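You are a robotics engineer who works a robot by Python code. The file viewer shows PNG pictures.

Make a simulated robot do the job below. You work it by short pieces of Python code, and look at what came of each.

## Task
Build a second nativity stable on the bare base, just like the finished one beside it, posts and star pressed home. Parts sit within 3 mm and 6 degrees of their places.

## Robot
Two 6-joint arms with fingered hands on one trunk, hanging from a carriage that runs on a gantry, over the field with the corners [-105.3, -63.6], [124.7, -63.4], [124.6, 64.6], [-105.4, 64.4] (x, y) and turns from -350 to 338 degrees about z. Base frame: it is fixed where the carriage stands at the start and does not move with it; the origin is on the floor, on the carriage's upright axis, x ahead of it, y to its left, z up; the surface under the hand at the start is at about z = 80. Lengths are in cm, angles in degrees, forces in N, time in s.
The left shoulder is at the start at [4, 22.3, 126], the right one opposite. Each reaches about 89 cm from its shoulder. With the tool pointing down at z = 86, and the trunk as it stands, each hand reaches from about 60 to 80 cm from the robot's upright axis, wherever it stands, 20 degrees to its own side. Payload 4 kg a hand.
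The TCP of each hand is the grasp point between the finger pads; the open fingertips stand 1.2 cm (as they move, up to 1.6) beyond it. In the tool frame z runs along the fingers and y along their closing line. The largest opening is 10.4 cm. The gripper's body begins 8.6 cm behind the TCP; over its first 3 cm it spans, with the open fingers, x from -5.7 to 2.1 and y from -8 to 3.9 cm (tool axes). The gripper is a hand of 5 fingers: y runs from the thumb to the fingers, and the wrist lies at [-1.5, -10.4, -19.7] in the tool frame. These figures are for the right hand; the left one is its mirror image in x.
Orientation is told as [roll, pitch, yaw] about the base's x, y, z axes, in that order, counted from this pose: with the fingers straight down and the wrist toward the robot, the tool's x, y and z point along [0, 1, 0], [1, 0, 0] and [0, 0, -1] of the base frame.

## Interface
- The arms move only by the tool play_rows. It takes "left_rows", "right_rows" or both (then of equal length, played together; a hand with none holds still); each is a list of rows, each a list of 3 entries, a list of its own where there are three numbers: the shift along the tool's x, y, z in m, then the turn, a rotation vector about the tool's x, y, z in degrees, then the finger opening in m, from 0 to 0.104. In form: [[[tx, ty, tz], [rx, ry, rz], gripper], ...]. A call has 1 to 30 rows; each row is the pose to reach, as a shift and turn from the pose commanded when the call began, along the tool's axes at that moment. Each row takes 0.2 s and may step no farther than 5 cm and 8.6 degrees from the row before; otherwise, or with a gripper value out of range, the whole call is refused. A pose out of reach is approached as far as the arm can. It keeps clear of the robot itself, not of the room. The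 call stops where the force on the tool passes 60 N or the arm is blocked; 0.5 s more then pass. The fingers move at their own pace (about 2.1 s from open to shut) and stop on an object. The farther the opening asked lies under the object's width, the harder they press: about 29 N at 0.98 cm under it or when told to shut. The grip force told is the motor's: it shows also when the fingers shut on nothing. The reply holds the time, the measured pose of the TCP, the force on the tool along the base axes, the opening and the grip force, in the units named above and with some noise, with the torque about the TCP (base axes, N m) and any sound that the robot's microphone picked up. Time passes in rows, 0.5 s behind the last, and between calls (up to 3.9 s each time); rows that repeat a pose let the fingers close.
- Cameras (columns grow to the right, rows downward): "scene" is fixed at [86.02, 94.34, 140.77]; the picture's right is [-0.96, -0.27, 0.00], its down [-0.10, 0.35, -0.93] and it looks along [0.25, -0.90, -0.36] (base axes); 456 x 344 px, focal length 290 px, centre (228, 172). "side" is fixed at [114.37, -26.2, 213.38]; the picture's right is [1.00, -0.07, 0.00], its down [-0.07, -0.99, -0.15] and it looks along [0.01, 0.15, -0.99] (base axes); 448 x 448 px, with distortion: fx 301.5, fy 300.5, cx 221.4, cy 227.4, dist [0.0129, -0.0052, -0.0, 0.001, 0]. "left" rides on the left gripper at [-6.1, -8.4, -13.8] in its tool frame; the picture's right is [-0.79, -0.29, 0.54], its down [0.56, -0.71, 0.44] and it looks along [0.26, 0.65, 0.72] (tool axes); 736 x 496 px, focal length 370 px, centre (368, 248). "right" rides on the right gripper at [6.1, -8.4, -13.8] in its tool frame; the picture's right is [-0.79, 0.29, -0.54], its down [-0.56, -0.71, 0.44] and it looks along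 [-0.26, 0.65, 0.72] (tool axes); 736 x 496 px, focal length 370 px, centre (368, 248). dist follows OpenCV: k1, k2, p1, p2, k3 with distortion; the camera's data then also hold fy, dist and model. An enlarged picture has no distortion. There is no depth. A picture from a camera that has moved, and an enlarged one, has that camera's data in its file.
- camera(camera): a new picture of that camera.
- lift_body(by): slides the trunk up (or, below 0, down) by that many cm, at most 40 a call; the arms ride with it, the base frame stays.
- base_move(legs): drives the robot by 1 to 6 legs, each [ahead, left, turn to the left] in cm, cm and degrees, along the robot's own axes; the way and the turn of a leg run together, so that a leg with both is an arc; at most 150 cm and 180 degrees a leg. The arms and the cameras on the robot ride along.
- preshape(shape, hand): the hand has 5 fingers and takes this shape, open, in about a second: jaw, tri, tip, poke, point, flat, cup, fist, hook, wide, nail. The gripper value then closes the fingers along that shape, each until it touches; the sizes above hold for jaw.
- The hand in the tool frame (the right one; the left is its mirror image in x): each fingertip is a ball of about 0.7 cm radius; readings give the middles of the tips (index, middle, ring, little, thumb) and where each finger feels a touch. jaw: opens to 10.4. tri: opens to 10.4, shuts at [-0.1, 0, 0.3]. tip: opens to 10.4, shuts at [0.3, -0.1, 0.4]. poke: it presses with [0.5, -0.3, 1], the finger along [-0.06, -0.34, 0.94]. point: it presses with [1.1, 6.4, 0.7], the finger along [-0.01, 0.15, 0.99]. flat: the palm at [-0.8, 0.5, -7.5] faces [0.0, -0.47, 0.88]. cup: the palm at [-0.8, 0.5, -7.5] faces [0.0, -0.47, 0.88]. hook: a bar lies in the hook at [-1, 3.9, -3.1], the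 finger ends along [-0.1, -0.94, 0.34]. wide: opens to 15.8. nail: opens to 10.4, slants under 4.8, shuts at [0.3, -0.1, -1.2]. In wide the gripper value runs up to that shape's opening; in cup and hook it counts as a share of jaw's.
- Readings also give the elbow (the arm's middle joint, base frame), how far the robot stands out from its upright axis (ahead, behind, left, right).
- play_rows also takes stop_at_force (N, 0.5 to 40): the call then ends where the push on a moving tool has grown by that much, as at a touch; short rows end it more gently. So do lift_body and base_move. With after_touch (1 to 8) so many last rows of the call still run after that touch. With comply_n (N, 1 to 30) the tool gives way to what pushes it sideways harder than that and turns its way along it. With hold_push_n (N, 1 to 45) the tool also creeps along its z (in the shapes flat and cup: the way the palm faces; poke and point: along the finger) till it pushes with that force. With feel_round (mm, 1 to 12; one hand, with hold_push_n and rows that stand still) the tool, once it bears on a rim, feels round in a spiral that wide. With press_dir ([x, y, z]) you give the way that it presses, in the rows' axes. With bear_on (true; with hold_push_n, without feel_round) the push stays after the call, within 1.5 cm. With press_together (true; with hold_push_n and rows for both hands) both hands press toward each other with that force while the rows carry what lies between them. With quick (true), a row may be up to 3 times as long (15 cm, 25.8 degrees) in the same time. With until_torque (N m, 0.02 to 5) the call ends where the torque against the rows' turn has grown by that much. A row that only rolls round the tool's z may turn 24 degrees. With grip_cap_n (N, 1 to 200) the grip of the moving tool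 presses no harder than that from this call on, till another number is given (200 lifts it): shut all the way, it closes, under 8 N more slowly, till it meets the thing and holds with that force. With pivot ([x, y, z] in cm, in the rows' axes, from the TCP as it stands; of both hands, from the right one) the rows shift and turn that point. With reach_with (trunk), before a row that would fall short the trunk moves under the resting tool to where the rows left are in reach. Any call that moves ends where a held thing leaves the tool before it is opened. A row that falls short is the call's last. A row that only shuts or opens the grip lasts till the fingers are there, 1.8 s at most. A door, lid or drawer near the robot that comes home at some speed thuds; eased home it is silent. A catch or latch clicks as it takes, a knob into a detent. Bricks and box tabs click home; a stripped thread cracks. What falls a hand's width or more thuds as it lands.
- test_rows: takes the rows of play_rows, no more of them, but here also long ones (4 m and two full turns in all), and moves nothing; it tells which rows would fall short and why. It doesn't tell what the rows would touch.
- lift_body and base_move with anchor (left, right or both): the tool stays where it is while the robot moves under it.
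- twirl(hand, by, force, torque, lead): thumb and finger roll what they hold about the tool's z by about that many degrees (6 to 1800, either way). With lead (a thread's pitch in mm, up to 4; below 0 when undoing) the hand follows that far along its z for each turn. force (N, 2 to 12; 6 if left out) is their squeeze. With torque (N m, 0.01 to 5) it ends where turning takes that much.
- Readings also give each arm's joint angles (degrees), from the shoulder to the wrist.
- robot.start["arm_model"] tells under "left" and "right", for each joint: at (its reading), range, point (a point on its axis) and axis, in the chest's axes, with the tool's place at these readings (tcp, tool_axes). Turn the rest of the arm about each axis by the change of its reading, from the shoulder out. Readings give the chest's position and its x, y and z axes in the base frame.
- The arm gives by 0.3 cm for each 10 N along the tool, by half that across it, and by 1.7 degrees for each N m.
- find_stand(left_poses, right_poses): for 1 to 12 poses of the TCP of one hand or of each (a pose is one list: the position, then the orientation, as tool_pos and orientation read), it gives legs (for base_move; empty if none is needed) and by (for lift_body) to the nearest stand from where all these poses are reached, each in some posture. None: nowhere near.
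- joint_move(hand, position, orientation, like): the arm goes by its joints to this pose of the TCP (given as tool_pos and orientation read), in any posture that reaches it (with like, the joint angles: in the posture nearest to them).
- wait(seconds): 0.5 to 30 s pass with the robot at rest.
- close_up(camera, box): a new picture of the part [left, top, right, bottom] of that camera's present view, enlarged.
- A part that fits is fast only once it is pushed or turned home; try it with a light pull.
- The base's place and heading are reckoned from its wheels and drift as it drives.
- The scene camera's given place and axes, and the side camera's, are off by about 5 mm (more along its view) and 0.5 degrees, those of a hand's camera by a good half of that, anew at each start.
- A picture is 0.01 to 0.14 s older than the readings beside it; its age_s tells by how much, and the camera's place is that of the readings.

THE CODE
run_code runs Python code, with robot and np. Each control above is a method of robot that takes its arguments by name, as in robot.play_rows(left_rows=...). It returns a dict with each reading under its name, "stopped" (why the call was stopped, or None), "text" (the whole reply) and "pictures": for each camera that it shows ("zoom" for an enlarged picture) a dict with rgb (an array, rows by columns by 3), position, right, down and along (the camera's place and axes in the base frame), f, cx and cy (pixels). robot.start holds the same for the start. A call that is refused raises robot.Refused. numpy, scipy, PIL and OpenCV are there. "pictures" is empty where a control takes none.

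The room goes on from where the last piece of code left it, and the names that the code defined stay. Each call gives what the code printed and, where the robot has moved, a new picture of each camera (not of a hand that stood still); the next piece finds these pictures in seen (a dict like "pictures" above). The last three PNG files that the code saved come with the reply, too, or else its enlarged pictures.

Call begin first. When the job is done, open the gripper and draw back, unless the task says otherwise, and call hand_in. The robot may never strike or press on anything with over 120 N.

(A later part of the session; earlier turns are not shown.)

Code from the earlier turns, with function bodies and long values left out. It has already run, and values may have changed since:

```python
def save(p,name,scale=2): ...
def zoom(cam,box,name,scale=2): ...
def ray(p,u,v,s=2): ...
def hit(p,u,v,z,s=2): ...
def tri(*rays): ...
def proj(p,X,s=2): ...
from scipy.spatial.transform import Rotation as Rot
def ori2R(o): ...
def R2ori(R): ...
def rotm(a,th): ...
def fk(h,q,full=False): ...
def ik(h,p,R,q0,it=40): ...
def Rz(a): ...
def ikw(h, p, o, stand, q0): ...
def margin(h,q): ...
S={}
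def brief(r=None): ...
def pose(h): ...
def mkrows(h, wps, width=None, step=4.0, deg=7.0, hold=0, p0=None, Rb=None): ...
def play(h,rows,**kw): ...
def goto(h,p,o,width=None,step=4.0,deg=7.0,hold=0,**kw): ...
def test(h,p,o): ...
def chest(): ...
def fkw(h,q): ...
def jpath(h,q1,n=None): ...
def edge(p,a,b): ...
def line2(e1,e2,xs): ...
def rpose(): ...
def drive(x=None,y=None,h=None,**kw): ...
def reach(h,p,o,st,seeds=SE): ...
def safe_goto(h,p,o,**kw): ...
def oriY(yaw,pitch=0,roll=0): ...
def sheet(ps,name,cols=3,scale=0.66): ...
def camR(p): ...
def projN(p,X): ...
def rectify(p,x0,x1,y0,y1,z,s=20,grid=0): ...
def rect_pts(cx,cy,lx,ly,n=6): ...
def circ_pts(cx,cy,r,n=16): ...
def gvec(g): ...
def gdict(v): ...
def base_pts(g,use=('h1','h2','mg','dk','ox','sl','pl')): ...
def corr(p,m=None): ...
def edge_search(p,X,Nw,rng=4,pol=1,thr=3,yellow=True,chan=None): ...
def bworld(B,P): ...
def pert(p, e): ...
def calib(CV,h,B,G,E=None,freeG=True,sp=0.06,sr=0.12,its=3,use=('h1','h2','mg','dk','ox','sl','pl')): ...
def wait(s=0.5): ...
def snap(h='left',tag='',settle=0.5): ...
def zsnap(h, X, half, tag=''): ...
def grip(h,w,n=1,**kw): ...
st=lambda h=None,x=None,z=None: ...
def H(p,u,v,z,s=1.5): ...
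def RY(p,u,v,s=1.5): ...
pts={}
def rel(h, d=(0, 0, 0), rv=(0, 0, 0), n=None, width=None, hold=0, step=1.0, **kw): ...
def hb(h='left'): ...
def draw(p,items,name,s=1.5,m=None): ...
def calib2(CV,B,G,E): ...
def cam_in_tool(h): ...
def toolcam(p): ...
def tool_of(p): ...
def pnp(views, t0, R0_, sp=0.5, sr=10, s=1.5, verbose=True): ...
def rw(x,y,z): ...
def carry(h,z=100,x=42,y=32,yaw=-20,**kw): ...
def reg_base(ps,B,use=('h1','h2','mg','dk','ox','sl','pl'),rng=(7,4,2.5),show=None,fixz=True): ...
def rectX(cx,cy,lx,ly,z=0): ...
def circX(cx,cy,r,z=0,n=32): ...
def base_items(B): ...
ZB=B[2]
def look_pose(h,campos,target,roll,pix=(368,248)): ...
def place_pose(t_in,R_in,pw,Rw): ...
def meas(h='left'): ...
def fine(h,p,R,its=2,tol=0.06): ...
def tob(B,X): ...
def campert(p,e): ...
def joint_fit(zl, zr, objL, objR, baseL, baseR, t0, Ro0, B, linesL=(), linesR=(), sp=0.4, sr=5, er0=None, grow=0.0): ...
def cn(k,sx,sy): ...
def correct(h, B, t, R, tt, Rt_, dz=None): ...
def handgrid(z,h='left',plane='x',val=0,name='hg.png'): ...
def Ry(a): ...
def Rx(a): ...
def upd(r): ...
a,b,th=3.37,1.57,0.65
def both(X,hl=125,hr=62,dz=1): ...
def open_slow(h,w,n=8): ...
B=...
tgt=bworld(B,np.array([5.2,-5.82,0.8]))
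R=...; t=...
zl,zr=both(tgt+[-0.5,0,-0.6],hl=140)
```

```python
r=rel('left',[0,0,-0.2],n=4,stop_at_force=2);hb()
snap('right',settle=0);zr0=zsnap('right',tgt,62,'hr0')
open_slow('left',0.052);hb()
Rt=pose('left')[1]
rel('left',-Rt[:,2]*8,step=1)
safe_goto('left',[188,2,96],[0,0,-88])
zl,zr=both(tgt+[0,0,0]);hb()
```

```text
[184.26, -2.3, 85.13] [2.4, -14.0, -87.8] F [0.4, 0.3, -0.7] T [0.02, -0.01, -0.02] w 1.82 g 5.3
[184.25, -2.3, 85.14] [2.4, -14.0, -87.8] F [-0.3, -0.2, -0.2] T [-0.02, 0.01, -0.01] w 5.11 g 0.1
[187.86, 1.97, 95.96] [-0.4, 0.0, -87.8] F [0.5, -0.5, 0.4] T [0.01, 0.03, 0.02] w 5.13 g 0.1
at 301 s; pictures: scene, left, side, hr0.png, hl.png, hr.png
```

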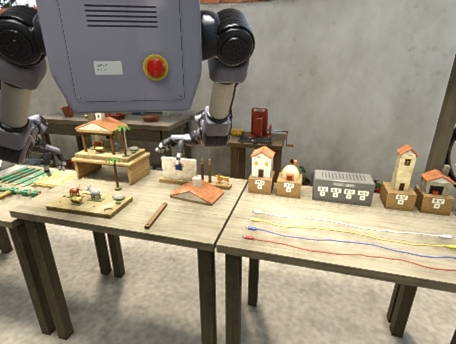

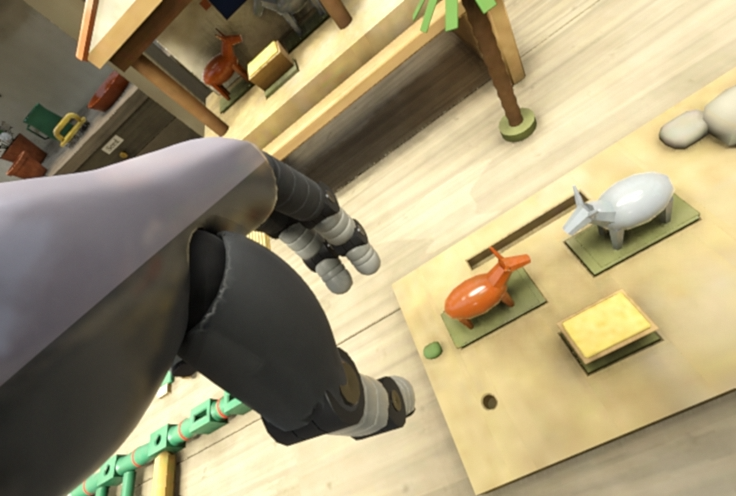

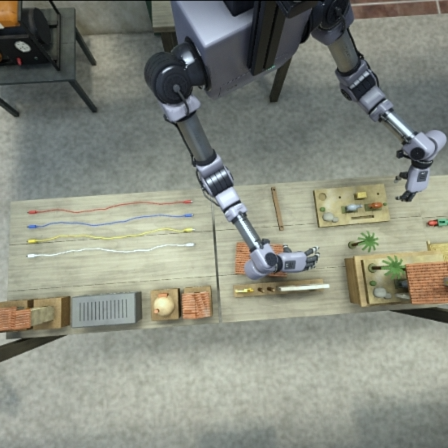

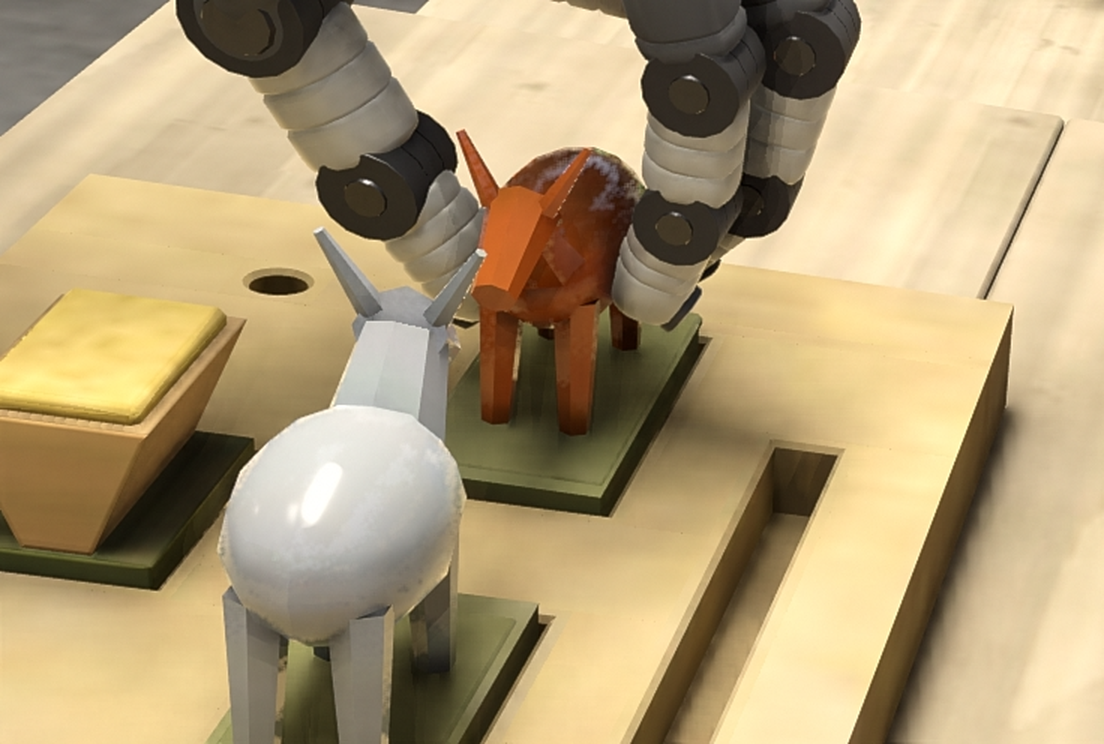

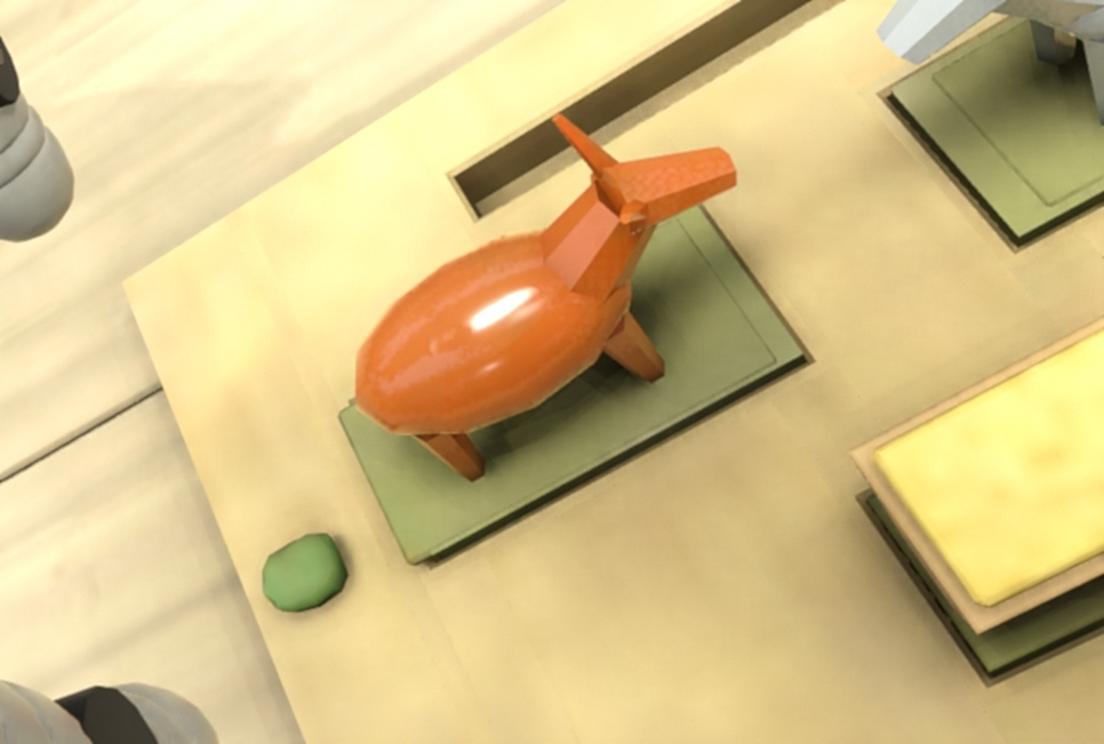

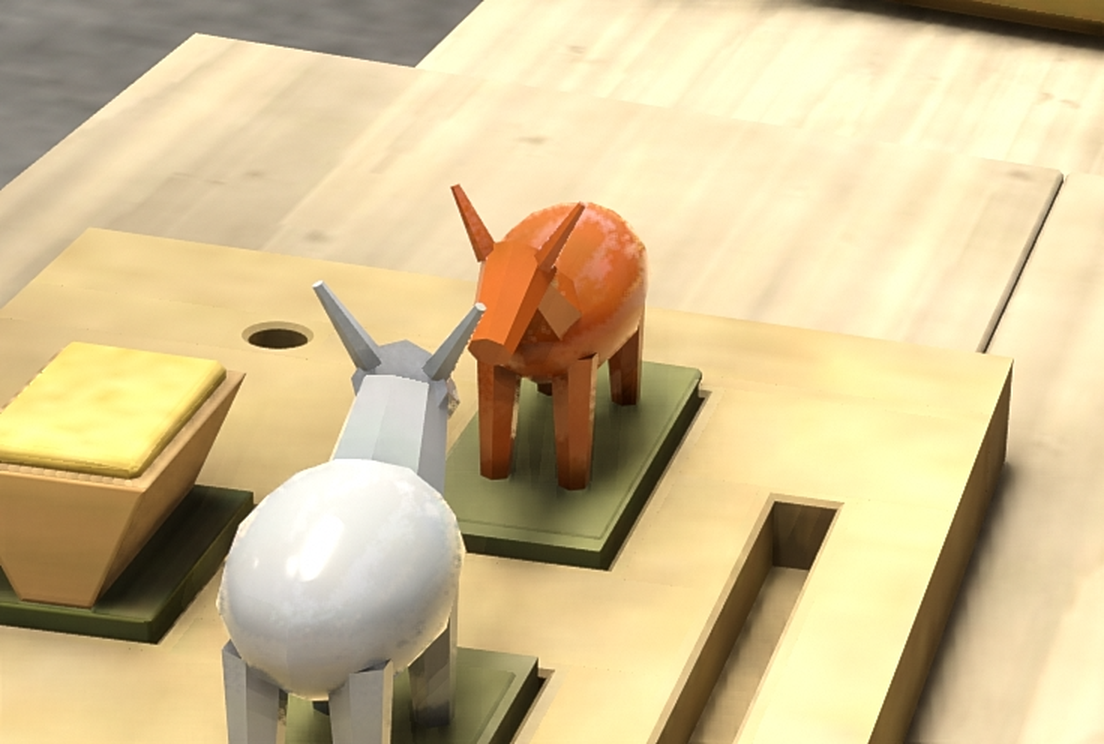

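```python
def park_right():
    return safe_goto('right',rw(48,-6,108),[28,-20,rpose()[2]+35])
def obs_right(cp=(130,-9,108),tg=(178,0,87),pix=(200,220),roll=0):
    pR,RR=look_pose('right',np.array(cp,float),tg,roll,pix=pix);return safe_goto('right',pR,RR)
park_right();hb('right')
carry('left',z=106,x=46)
drive(h=-112)
zs=[]
for i,(p,o) in enumerate([([141,-27,102],[0,-15,-110]),([135,-32,101],[0,0,-75])]):
    if safe_goto('left',p,o,width=0.045):
        print(S['left_tool_pos'],S['left_orientation'],S['left_joint angles'])
        snap();zs.append(zsnap('left',[132,-34,89],170,'p%d'%i))
```

```text
[137.93, -11.28, 108.3] [27.9, -20.2, -30.2] F [-0.1, 0.1, 2.0] T [-0.04, -0.03, -0.02] w 10.37 g 0.1
drive -> [ 123.49   34.57 -112.5 ] None
[140.9, -26.88, 102.14] [0.0, -14.8, -110.1] [-6.5, 26.2, 0.0, 108.5, 15.5, -49.4, 14.0]
[135.29, -32.2, 100.98] [-0.4, -0.1, -74.9] [18.5, 4.5, 0.0, 85.1, -17.6, -73.5, 37.8]
at 310 s; pictures: scene, right, left, side, p0.png, p1.png
```

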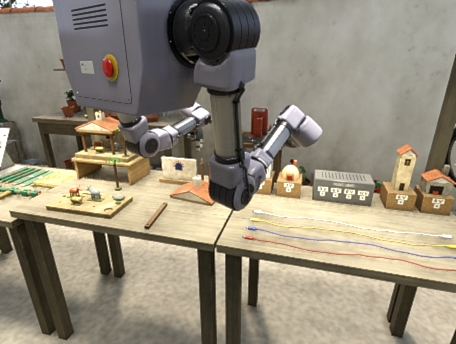

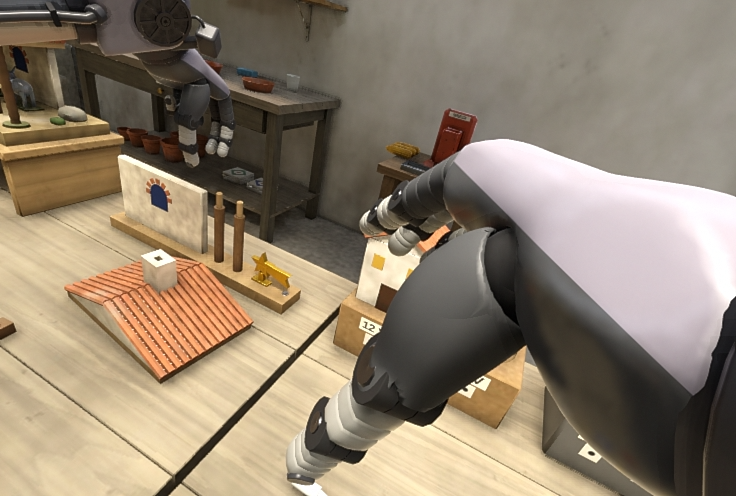

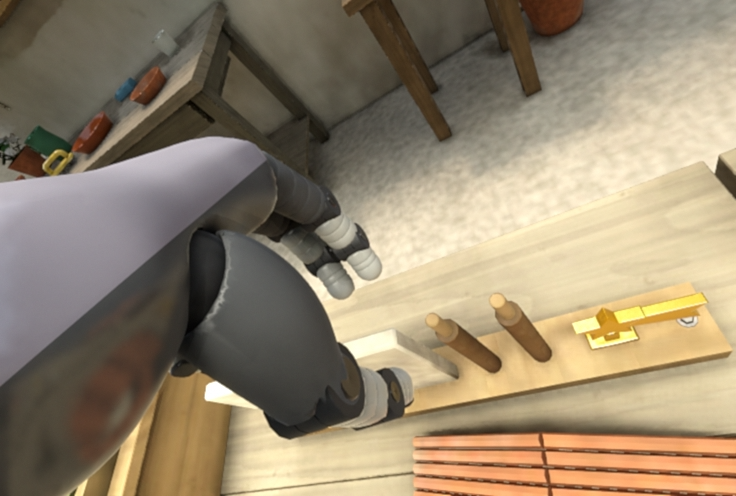

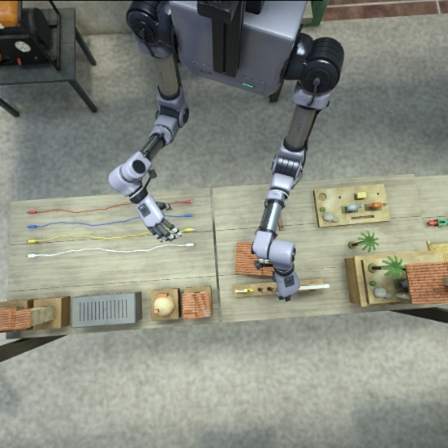

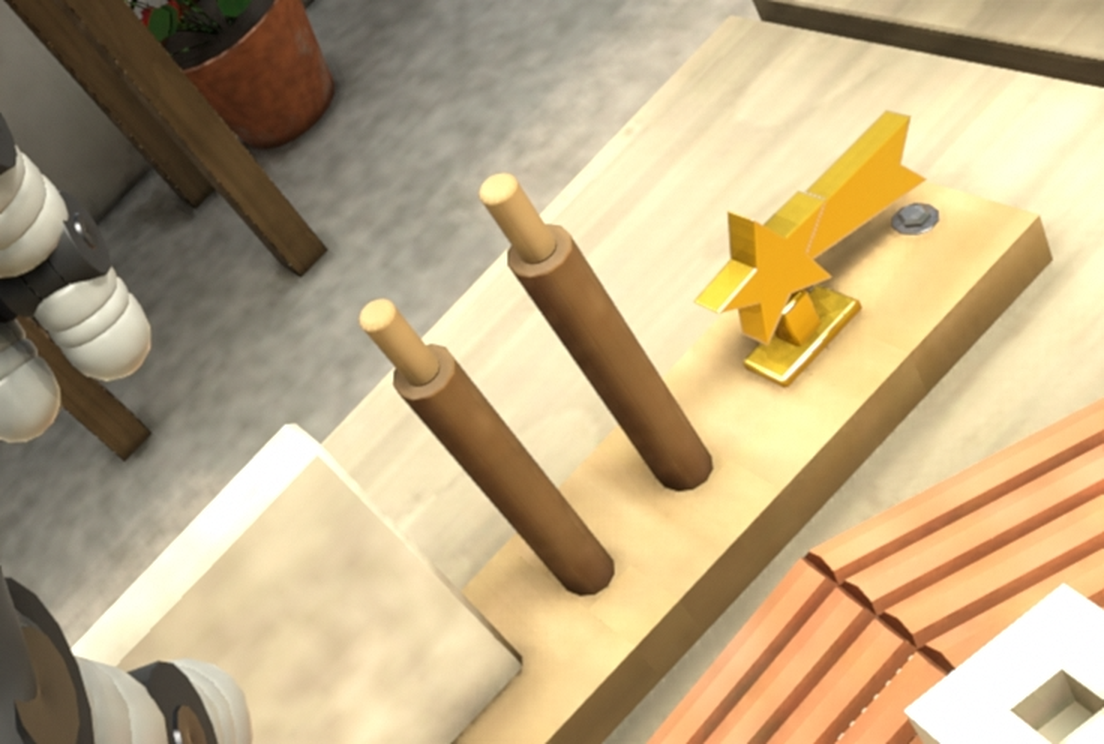

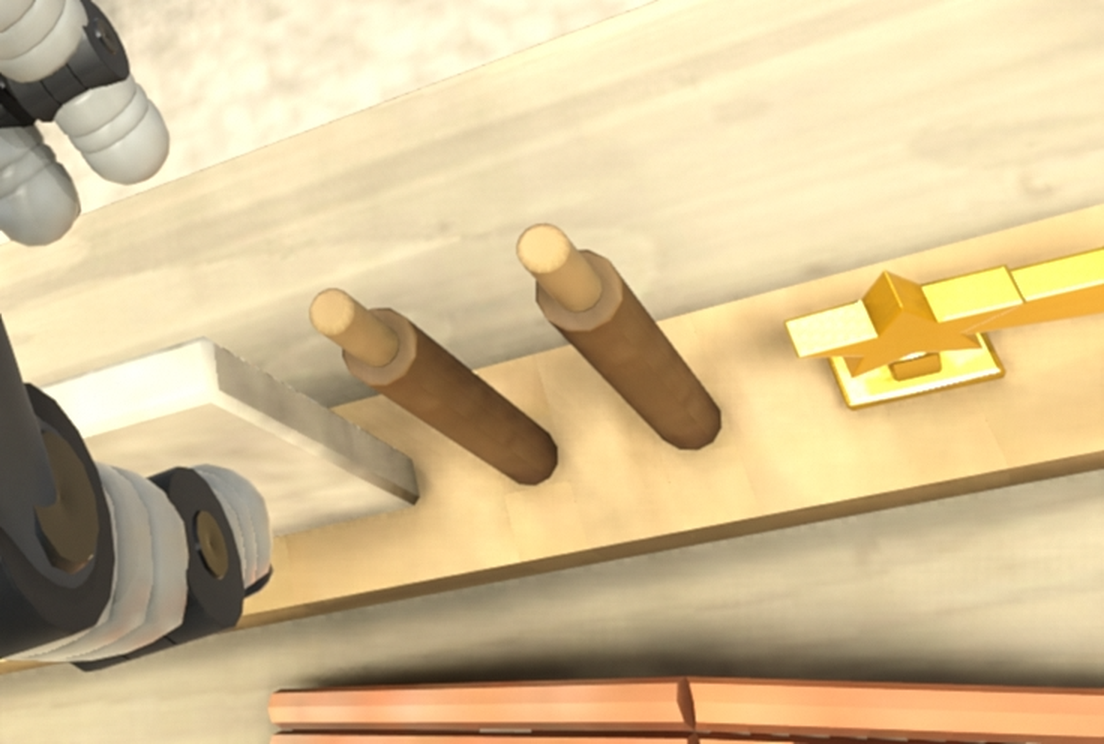

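```python
p0_,p1_=zs
for k,a_,b_ in [('P1top',(378,315),(332,312)),('P1sh',(424,373),(381,347)),('P1bot',(584,569),(527,456)),('P2top',(499,190),(543,247)),('P2sh',(541,250),(579,291)),('P2bot',(683,465),(690,420)),
   ('wall_top_front',(320,450),(217,392)),('wall_bot_front',(521,664),(417,500)),('flange_a',(786,384),(851,408)),('flange_b',(860,306),(1004,374)),('startip_f',(756,220),(888,272)),('starL_f',(720,313),(799,357)),('starL_b',(695,301),(785,322))]:
    x,e=tri(RY(p0_,*a_),RY(p1_,*b_));pts[k]=x;print(k,x,e)
for k,w in(('P1top',46),('P1sh',76),('P2top',51),('P2sh',84)):
    print(k,w/(p1_['f']*1.5)*((pts[k]-corr(p1_)['position'])@p1_['along']))
```

```text
P1top [134.49 -34.29  94.33] [0.06, 0.06]
P1sh [134.5  -34.32  91.97] [0.05, 0.05]
P1bot [134.49 -34.28  82.24] [0.06, 0.06]
P2top [130.53 -34.34  94.27] [0.08, 0.08]
P2sh [130.51 -34.28  92.07] [0.09, 0.09]
P2bot [130.46 -34.27  82.22] [0.06, 0.06]
wall_top_front [137.58 -33.83  93.21] [0.08, 0.08]
wall_bot_front [137.64 -33.83  82.07] [0.08, 0.08]
flange_a [127.04 -33.69  82.3 ] [0.11, 0.11]
flange_b [123.98 -33.74  82.19] [0.1, 0.1]
startip_f [125.29 -34.7   86.97] [0.37, 0.37]
starL_f [127.58 -33.93  86.15] [0.11, 0.11]
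starL_b [127.58 -34.69  86.21] [0.1, 0.1]
P1top 0.8472292711311692
P1sh 1.5079017743777512
P2top 0.8732917314472812
P2sh 1.5456609370934582
at 310 s; pictures: none, as the robot has not moved
```

```python
Rg=ori2R([0,0,-89]);P1=np.array([134.49,-34.3,91.1]);pg=P1-Rg@np.array([0.08,-0.05,0])
safe_goto('left',pg+[0,0,6.5],Rg,width=0.04)
goto('left',pg,Rg,step=0.5,stop_at_force=3);fine('left',pg,Rg,its=1);hb();print(S.get('left_touch'),S['left_fingertips'])
q1_=zsnap('left',P1+[0,0,-1],150,'q1');snap('right',settle=0);q2_=zsnap('right',P1+[0,0,-2],70,'q2')
```

```text
fine err [-0.02  0.01 -0.07] [ 0.1  -0.09  0.31]
[134.38, -34.39, 91.13] [-0.1, -0.1, -89.4] F [-0.1, 0.4, 0.1] T [0.0, 0.01, -0.02] w 3.86 g 0.1
None [[-0.8, 2.71, 0.32], [1.0, 2.82, 0.41], [2.62, -0.79, -5.51], [4.21, -1.03, -6.19], [-0.01, -2.83, 0.26]]
at 316 s; pictures: scene, left, side, q1.png, q2.png
```

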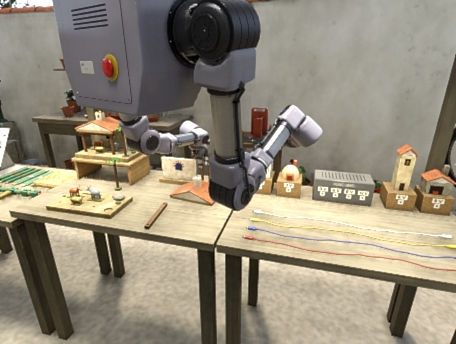

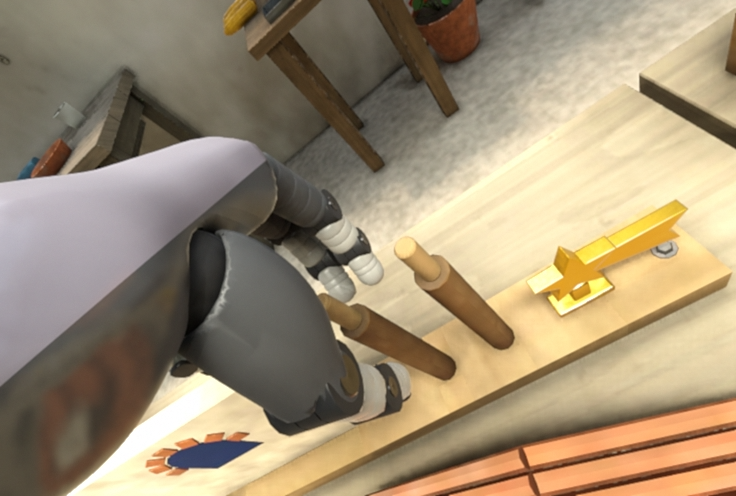

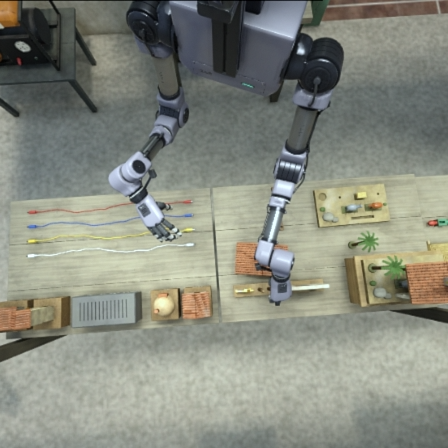

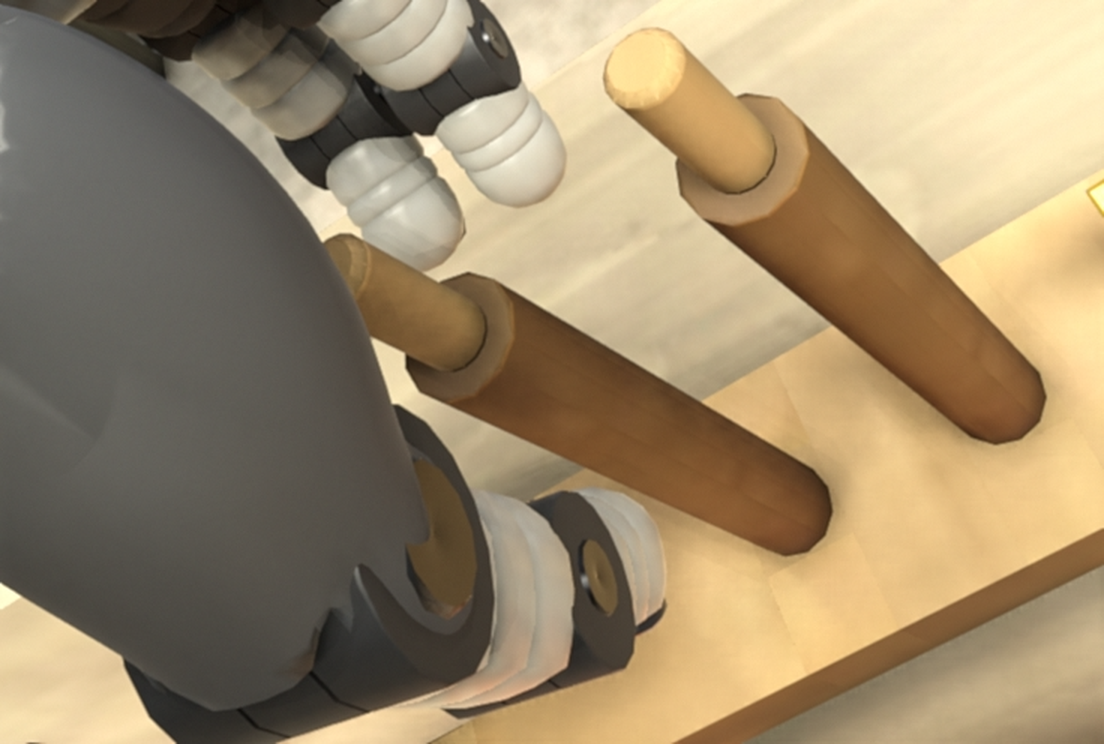

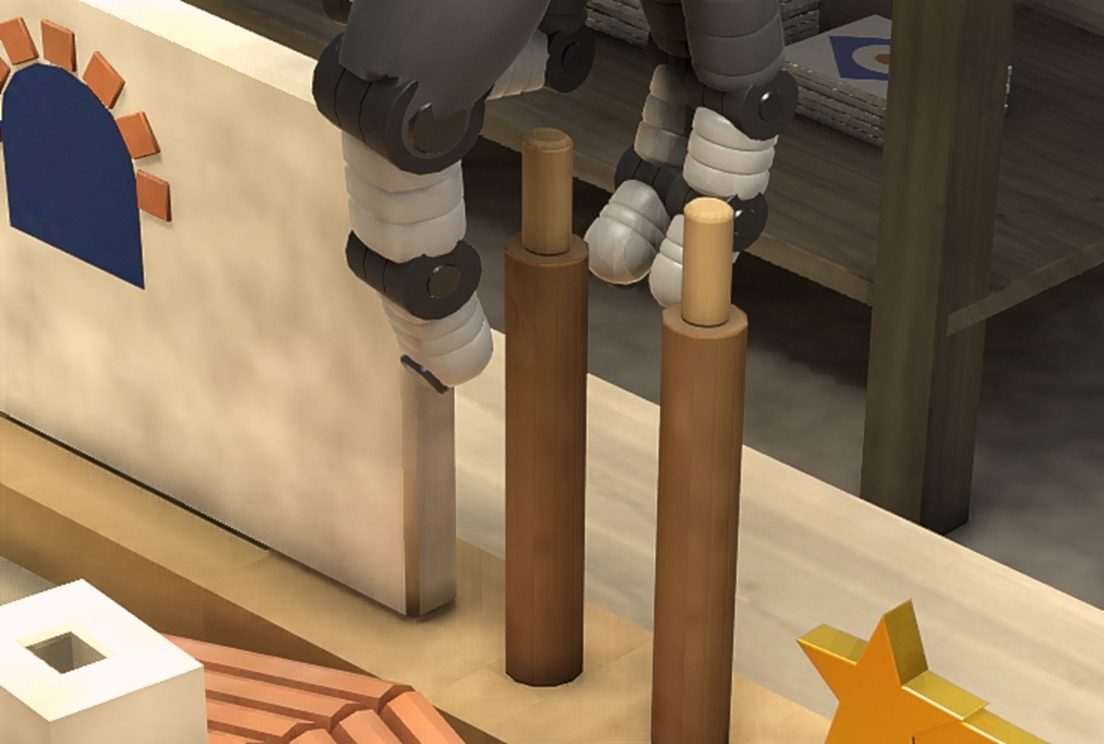

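```python
for k,c_,e_ in [('P1sh',(461,337),(547,249)),('P2sh',(744,159),(705,321)),('P2top',(643,66),(709,209)),('P1bot',(790,510),(544,667))]:
    x,e=tri(RY(q1_,*c_),RY(q2_,*e_));pt,Rt=tool_of(q1_);print(k,x,e,'at z',H(q1_,*c_,pts[k][2]),'tool',Rt.T@(H(q1_,*c_,pts[k][2])-pt))
```

```text
P1sh [134.74 -34.38  91.81] [0.01, 0.01] at z [134.65 -34.29  91.97] tool [ 0.17 -0.05 -0.75]
P2sh [130.72 -34.38  91.81] [0.03, 0.03] at z [130.65 -34.24  92.07] tool [-3.82 -0.15 -0.84]
P2top [130.72 -34.37  94.21] [0.02, 0.02] at z [130.7  -34.34  94.27] tool [-3.78 -0.04 -3.05]
P1bot [134.7  -34.35  81.88] [0.0, 0.0] at z [134.6  -34.22  82.24] tool [ 0.14 -0.14  8.98]
at 316 s; pictures: none, as the robot has not moved
```

```python
rel('left',[0.1,0,0])
r=grip('left',0.0,8,grip_cap_n=10);hb();print(S.get('left_touch'),S['left_fingertips'])
rel('left',[0,0,2.5],step=0.25,stop_at_force=8);hb();print(S.get('left_touch'))
snap();q1_=zsnap('left',pose('left')[0]+[0,0,-4],150,'q1');snap('right',settle=0);q2_=zsnap('right',pose('left')[0]+[0,0,-4],95,'q2')
```

```text
[134.56, -34.25, 91.21] [-0.1, -0.1, -89.4] F [0.0, 0.1, -0.3] T [0.0, 0.01, -0.02] w 0.8 g 8.7
[[-0.2, 0.4, 0.4], [0.85, 0.67, 0.42], None, None, [0.21, -0.72, 0.36]] [[-0.66, 0.62, 0.34], [0.98, 1.07, 0.4], [2.74, -0.47, -6.56], [4.3, -0.83, -6.95], [0.01, -1.34, 0.14]]
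[134.34, -34.35, 93.66] [-0.1, -0.1, -89.4] F [-0.6, 0.3, 0.3] T [0.0, -0.01, -0.01] w 0.79 g 8.3
[[-0.12, 0.45, 0.42], [0.75, 0.79, 0.36], None, None, [0.28, -0.74, 0.31]]
at 322 s; pictures: scene, left, side, q1.png, q2.png
```

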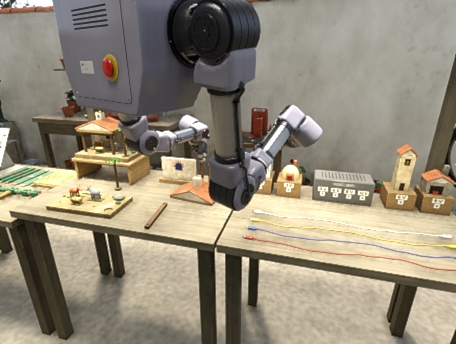

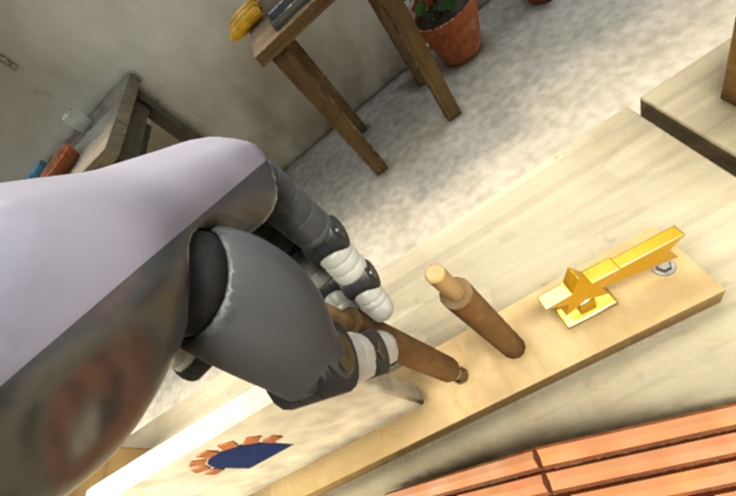

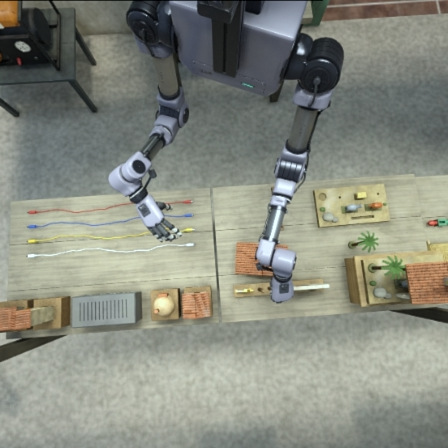

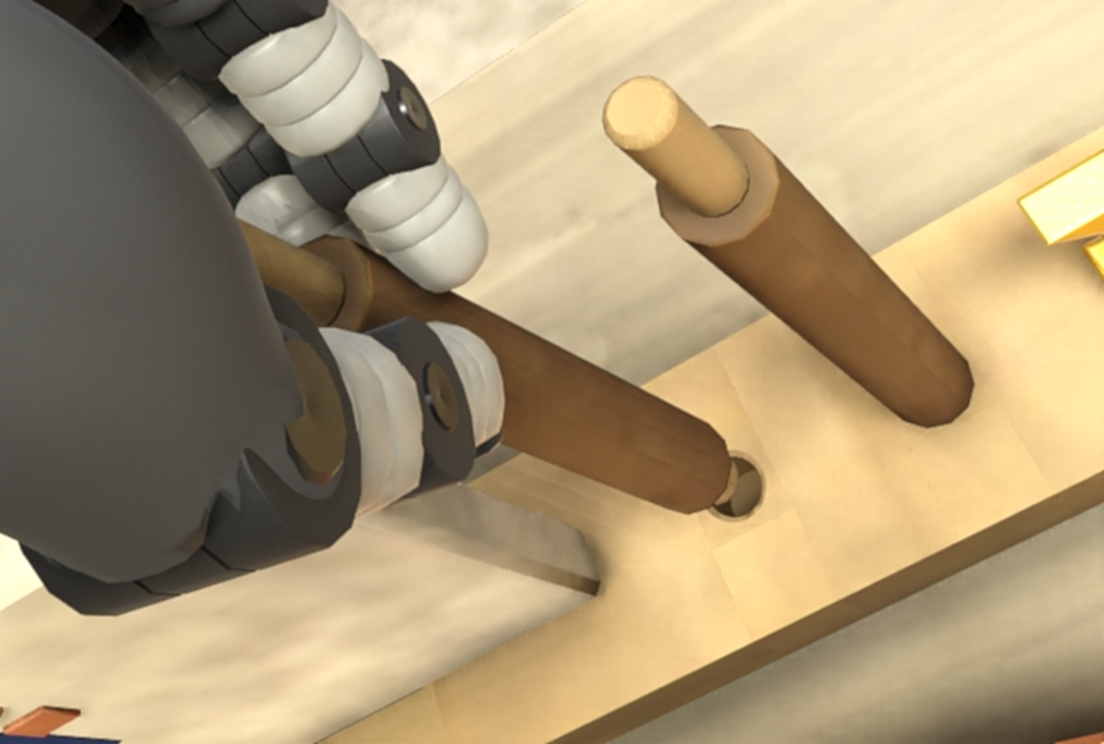

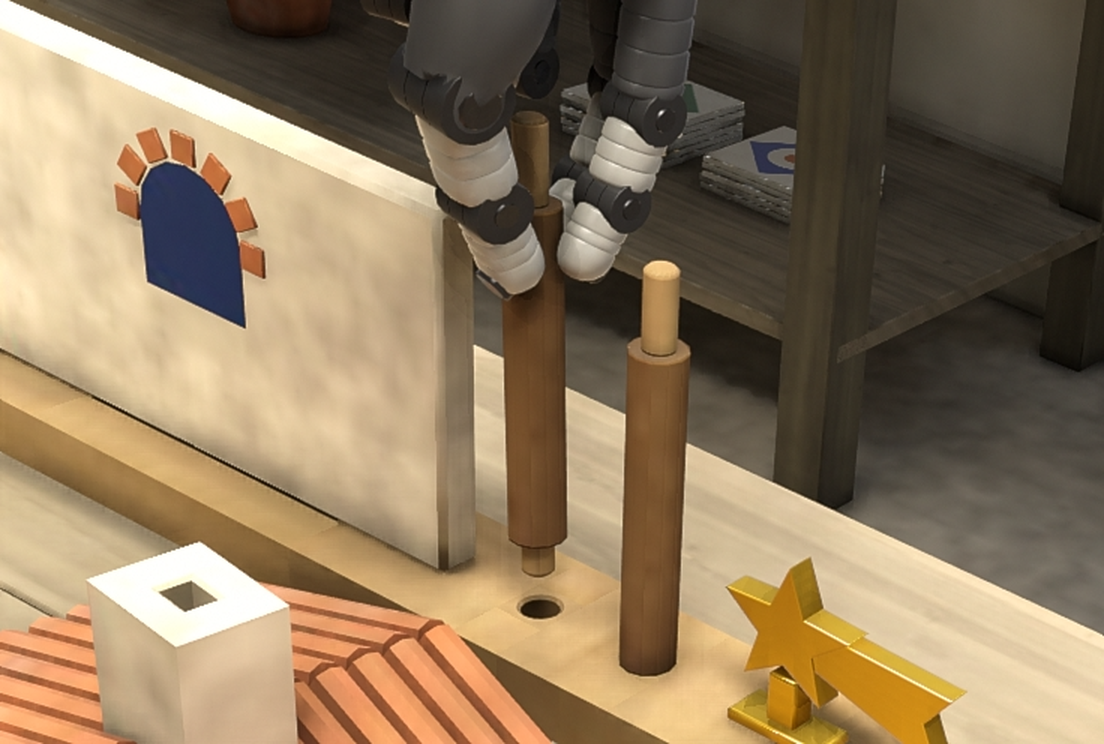

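```python
rel('left',[0,0,12],step=2)
carry('left',z=107,x=46,step=2.5)
drive(h=-67);hb()
obs_right(cp=(131,-6,106),tg=(178,3,87))
hole=bworld(B,np.array([8.63,0,0]))
safe_goto('left',hole+[0,0,10.3+6],[0,0,-89],step=2.5);p1=snap();hb()
B=reg_base([p1],B,use=('h1','h2','sl','pl'),show='reg.png')
```

```text
drive -> [123.47  34.56 -66.29] None
[171.29, 5.05, 107.02] [-0.1, 0.1, -86.1] F [-0.4, 0.3, -0.5] T [0.03, 0.0, 0.01] w 0.79 g 9.7
[187.45, 4.03, 98.14] [-0.1, -0.2, -88.8] F [-0.2, -1.0, 0.0] T [-0.03, 0.02, -0.03] w 0.79 g 10.0
base [178.86   3.59  81.87   1.36] n 52 med 0.08
at 332 s; pictures: scene, right, left, side, reg.png
```

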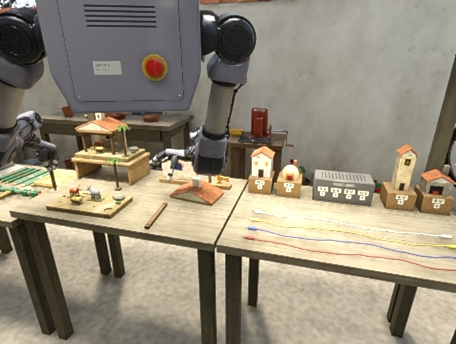

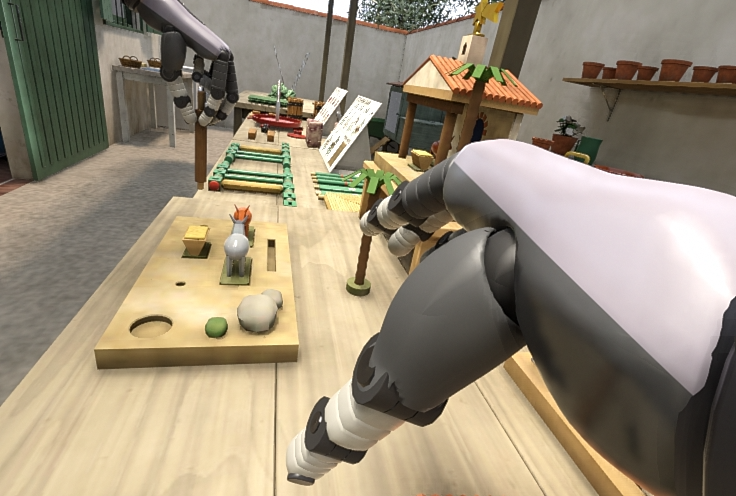

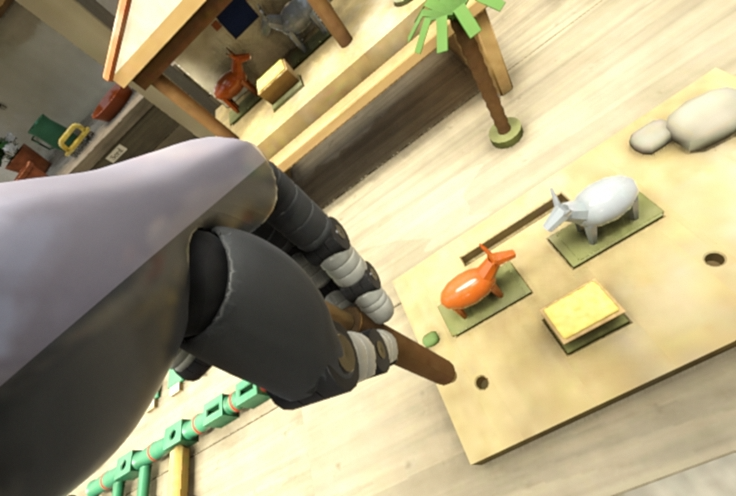

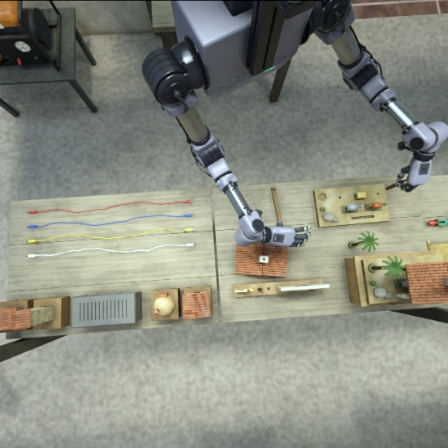

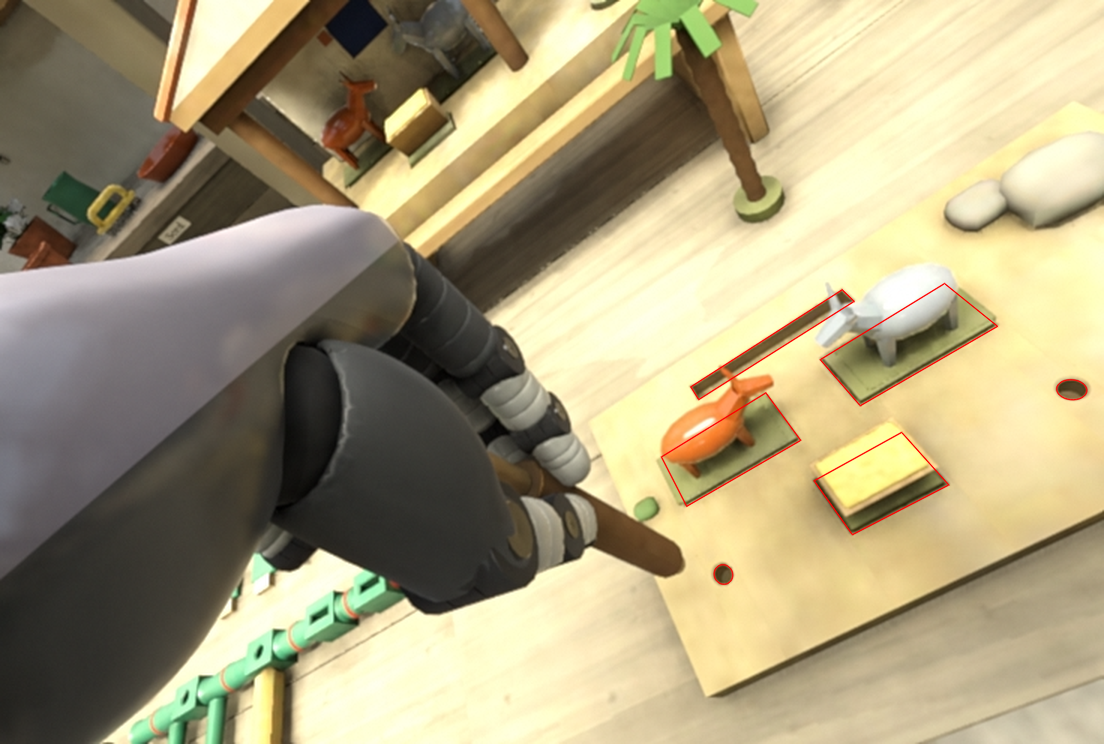

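```python
obs_right(cp=(132,-16,110),tg=(182,3,87))
hole=bworld(B,np.array([8.63,0,0]))
goto('left',hole+[-0.1,0,10.3+1.2],[0,0,-89],step=1,stop_at_force=3);hb()
def both2(X,hl=125,hr=80,dl=3,dr=4.5):
    snap();zl=zsnap('left',np.array(X)+[0,0,dl],hl,'hl');snap('right',settle=0);zr=zsnap('right',np.array(X)+[0,0,dr],hr,'hr');return zl,zr
zl,zr=both2(hole,hl=90,hr=70)
```

```text
[187.49, 3.73, 93.39] [0.1, 0.2, -88.8] F [0.1, -0.8, -0.6] T [-0.01, 0.04, 0.01] w 0.57 g 10.4
at 337 s; pictures: scene, right, left, side, hl.png, hr.png
```

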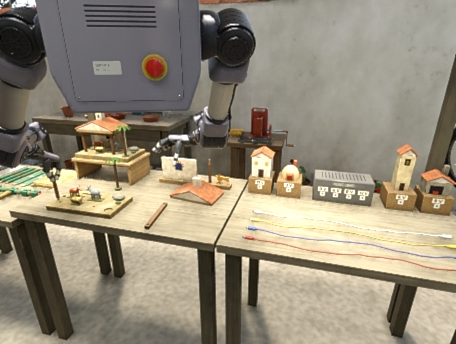

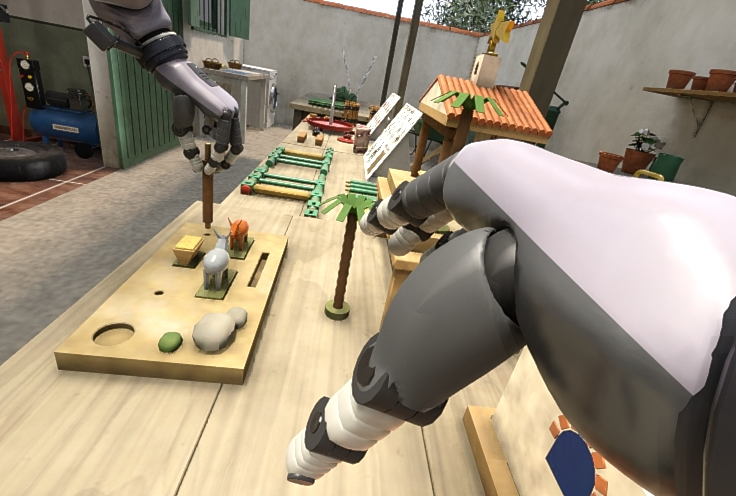

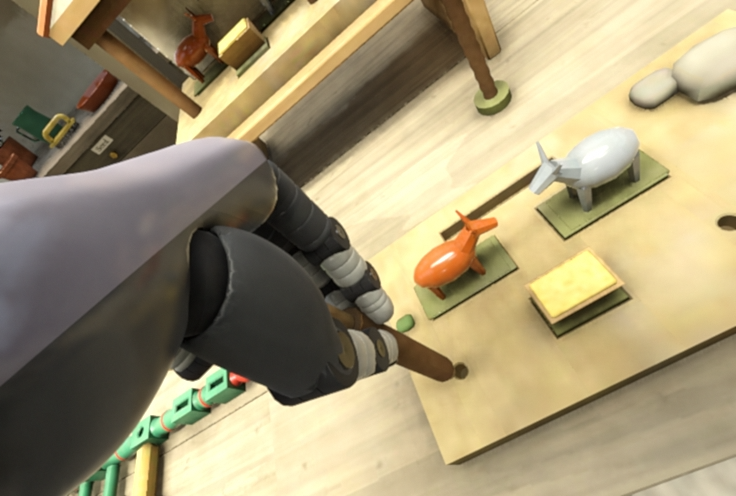

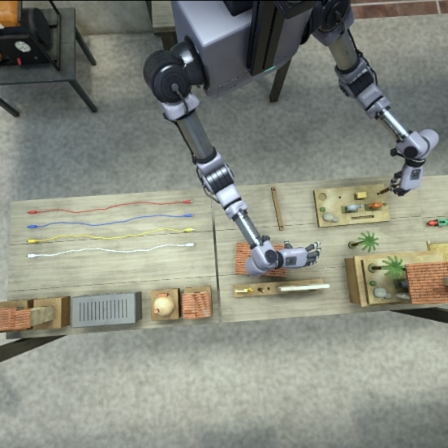

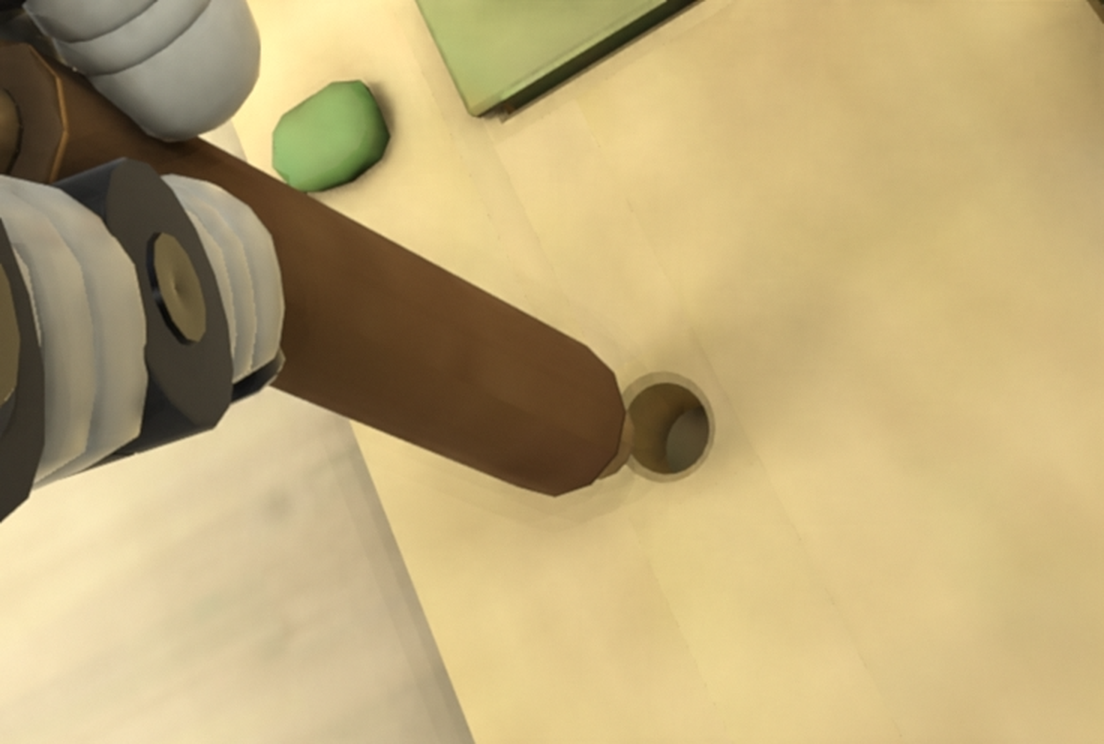

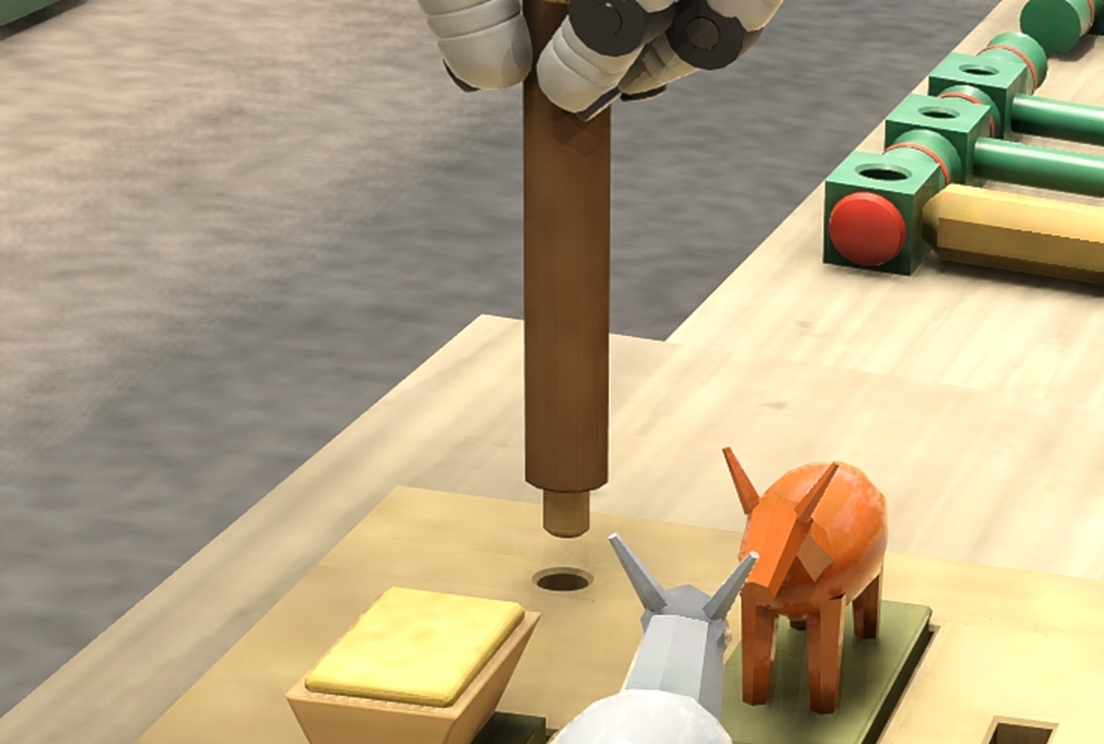

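```python
def axis_plane(z,e1,e2):
    ns=[]
    for a_,b_ in(e1,e2):
        o,d1=RY(z,*a_);o,d2=RY(z,*b_);n=np.cross(d1,d2);ns.append(n/np.linalg.norm(n))
    if ns[0]@ns[1]<0: ns[1]=-ns[1]
    n=ns[0]+ns[1];return o,n/np.linalg.norm(n)
def post_rel(zl,zr,eL,eR,hL,hR,tipR=None,zh=None):
    zh=ZB if zh is None else zh
    A=[];c=[];Hs=[]
    for z,e,hh in((zl,eL,hL),(zr,eR,hR)):
        o,n=axis_plane(z,*e);Hh=H(z,*hh,zh);A.append(n);c.append(n@(o-Hh));Hs.append(Hh)
    A=np.array(A);c=np.array(c)
    off=np.linalg.solve(A[:,:2],c);sl=np.linalg.solve(A[:,:2],-A[:,2])
    print('holes',Hs,'\n axis at hole level',off,'slope deg',np.degrees(np.arctan(sl)))
    zt_=None
    if tipR is not None:
        o,d=RY(zr,*tipR);x,_=tri((o-Hs[1],d),(np.r_[off,0],np.r_[sl,1]/np.linalg.norm(np.r_[sl,1])));zt_=x[2];print(' tip',x)
    return off,sl,zt_
off,sl,ztip=post_rel(zl,zr,(((200,138),(586,345)),((275,387),(520,489))),(((523,130),(525,480)),((611,130),(608,480))),(664,426),(562,578),(566,530))
```

```text
holes [array([187.47,   3.73,  81.87]), array([187.56,   3.7 ,  81.87])] 
 axis at hole level [0.49 0.08] slope deg [ 0.69 -0.37]
 tip [0.5  0.08 0.86]
at 337 s; pictures: none, as the robot has not moved
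```

```python
def post_correct(hole,off,sl,ztip,dz):
    ax=np.r_[sl,1];ax/=np.linalg.norm(ax);rv=np.cross(ax,[0,0,1.]);dR=Rot.from_rotvec(rv).as_matrix()
    tip=hole+np.r_[off+sl*ztip,ztip];p0=pose('left')[0]
    # place the lever by its direction only
    lever=p0-tip;lever=ax*(lever@ax)
    d=(np.r_[0,0,ztip+dz]-np.r_[off+sl*ztip,ztip])+(dR@lever-lever)
    return rel('left',d,np.degrees(rv))
post_correct(hole,off,sl,ztip,-0.55);hb()
zl,zr=both2(hole,hl=90,hr=70)
```

```text
[186.71, 3.69, 92.84] [0.8, -0.1, -89.3] F [0.6, 0.0, -0.9] T [0.02, -0.02, 0.02] w 0.57 g 10.3
at 339 s; pictures: scene, left, side, hl.png, hr.png
```

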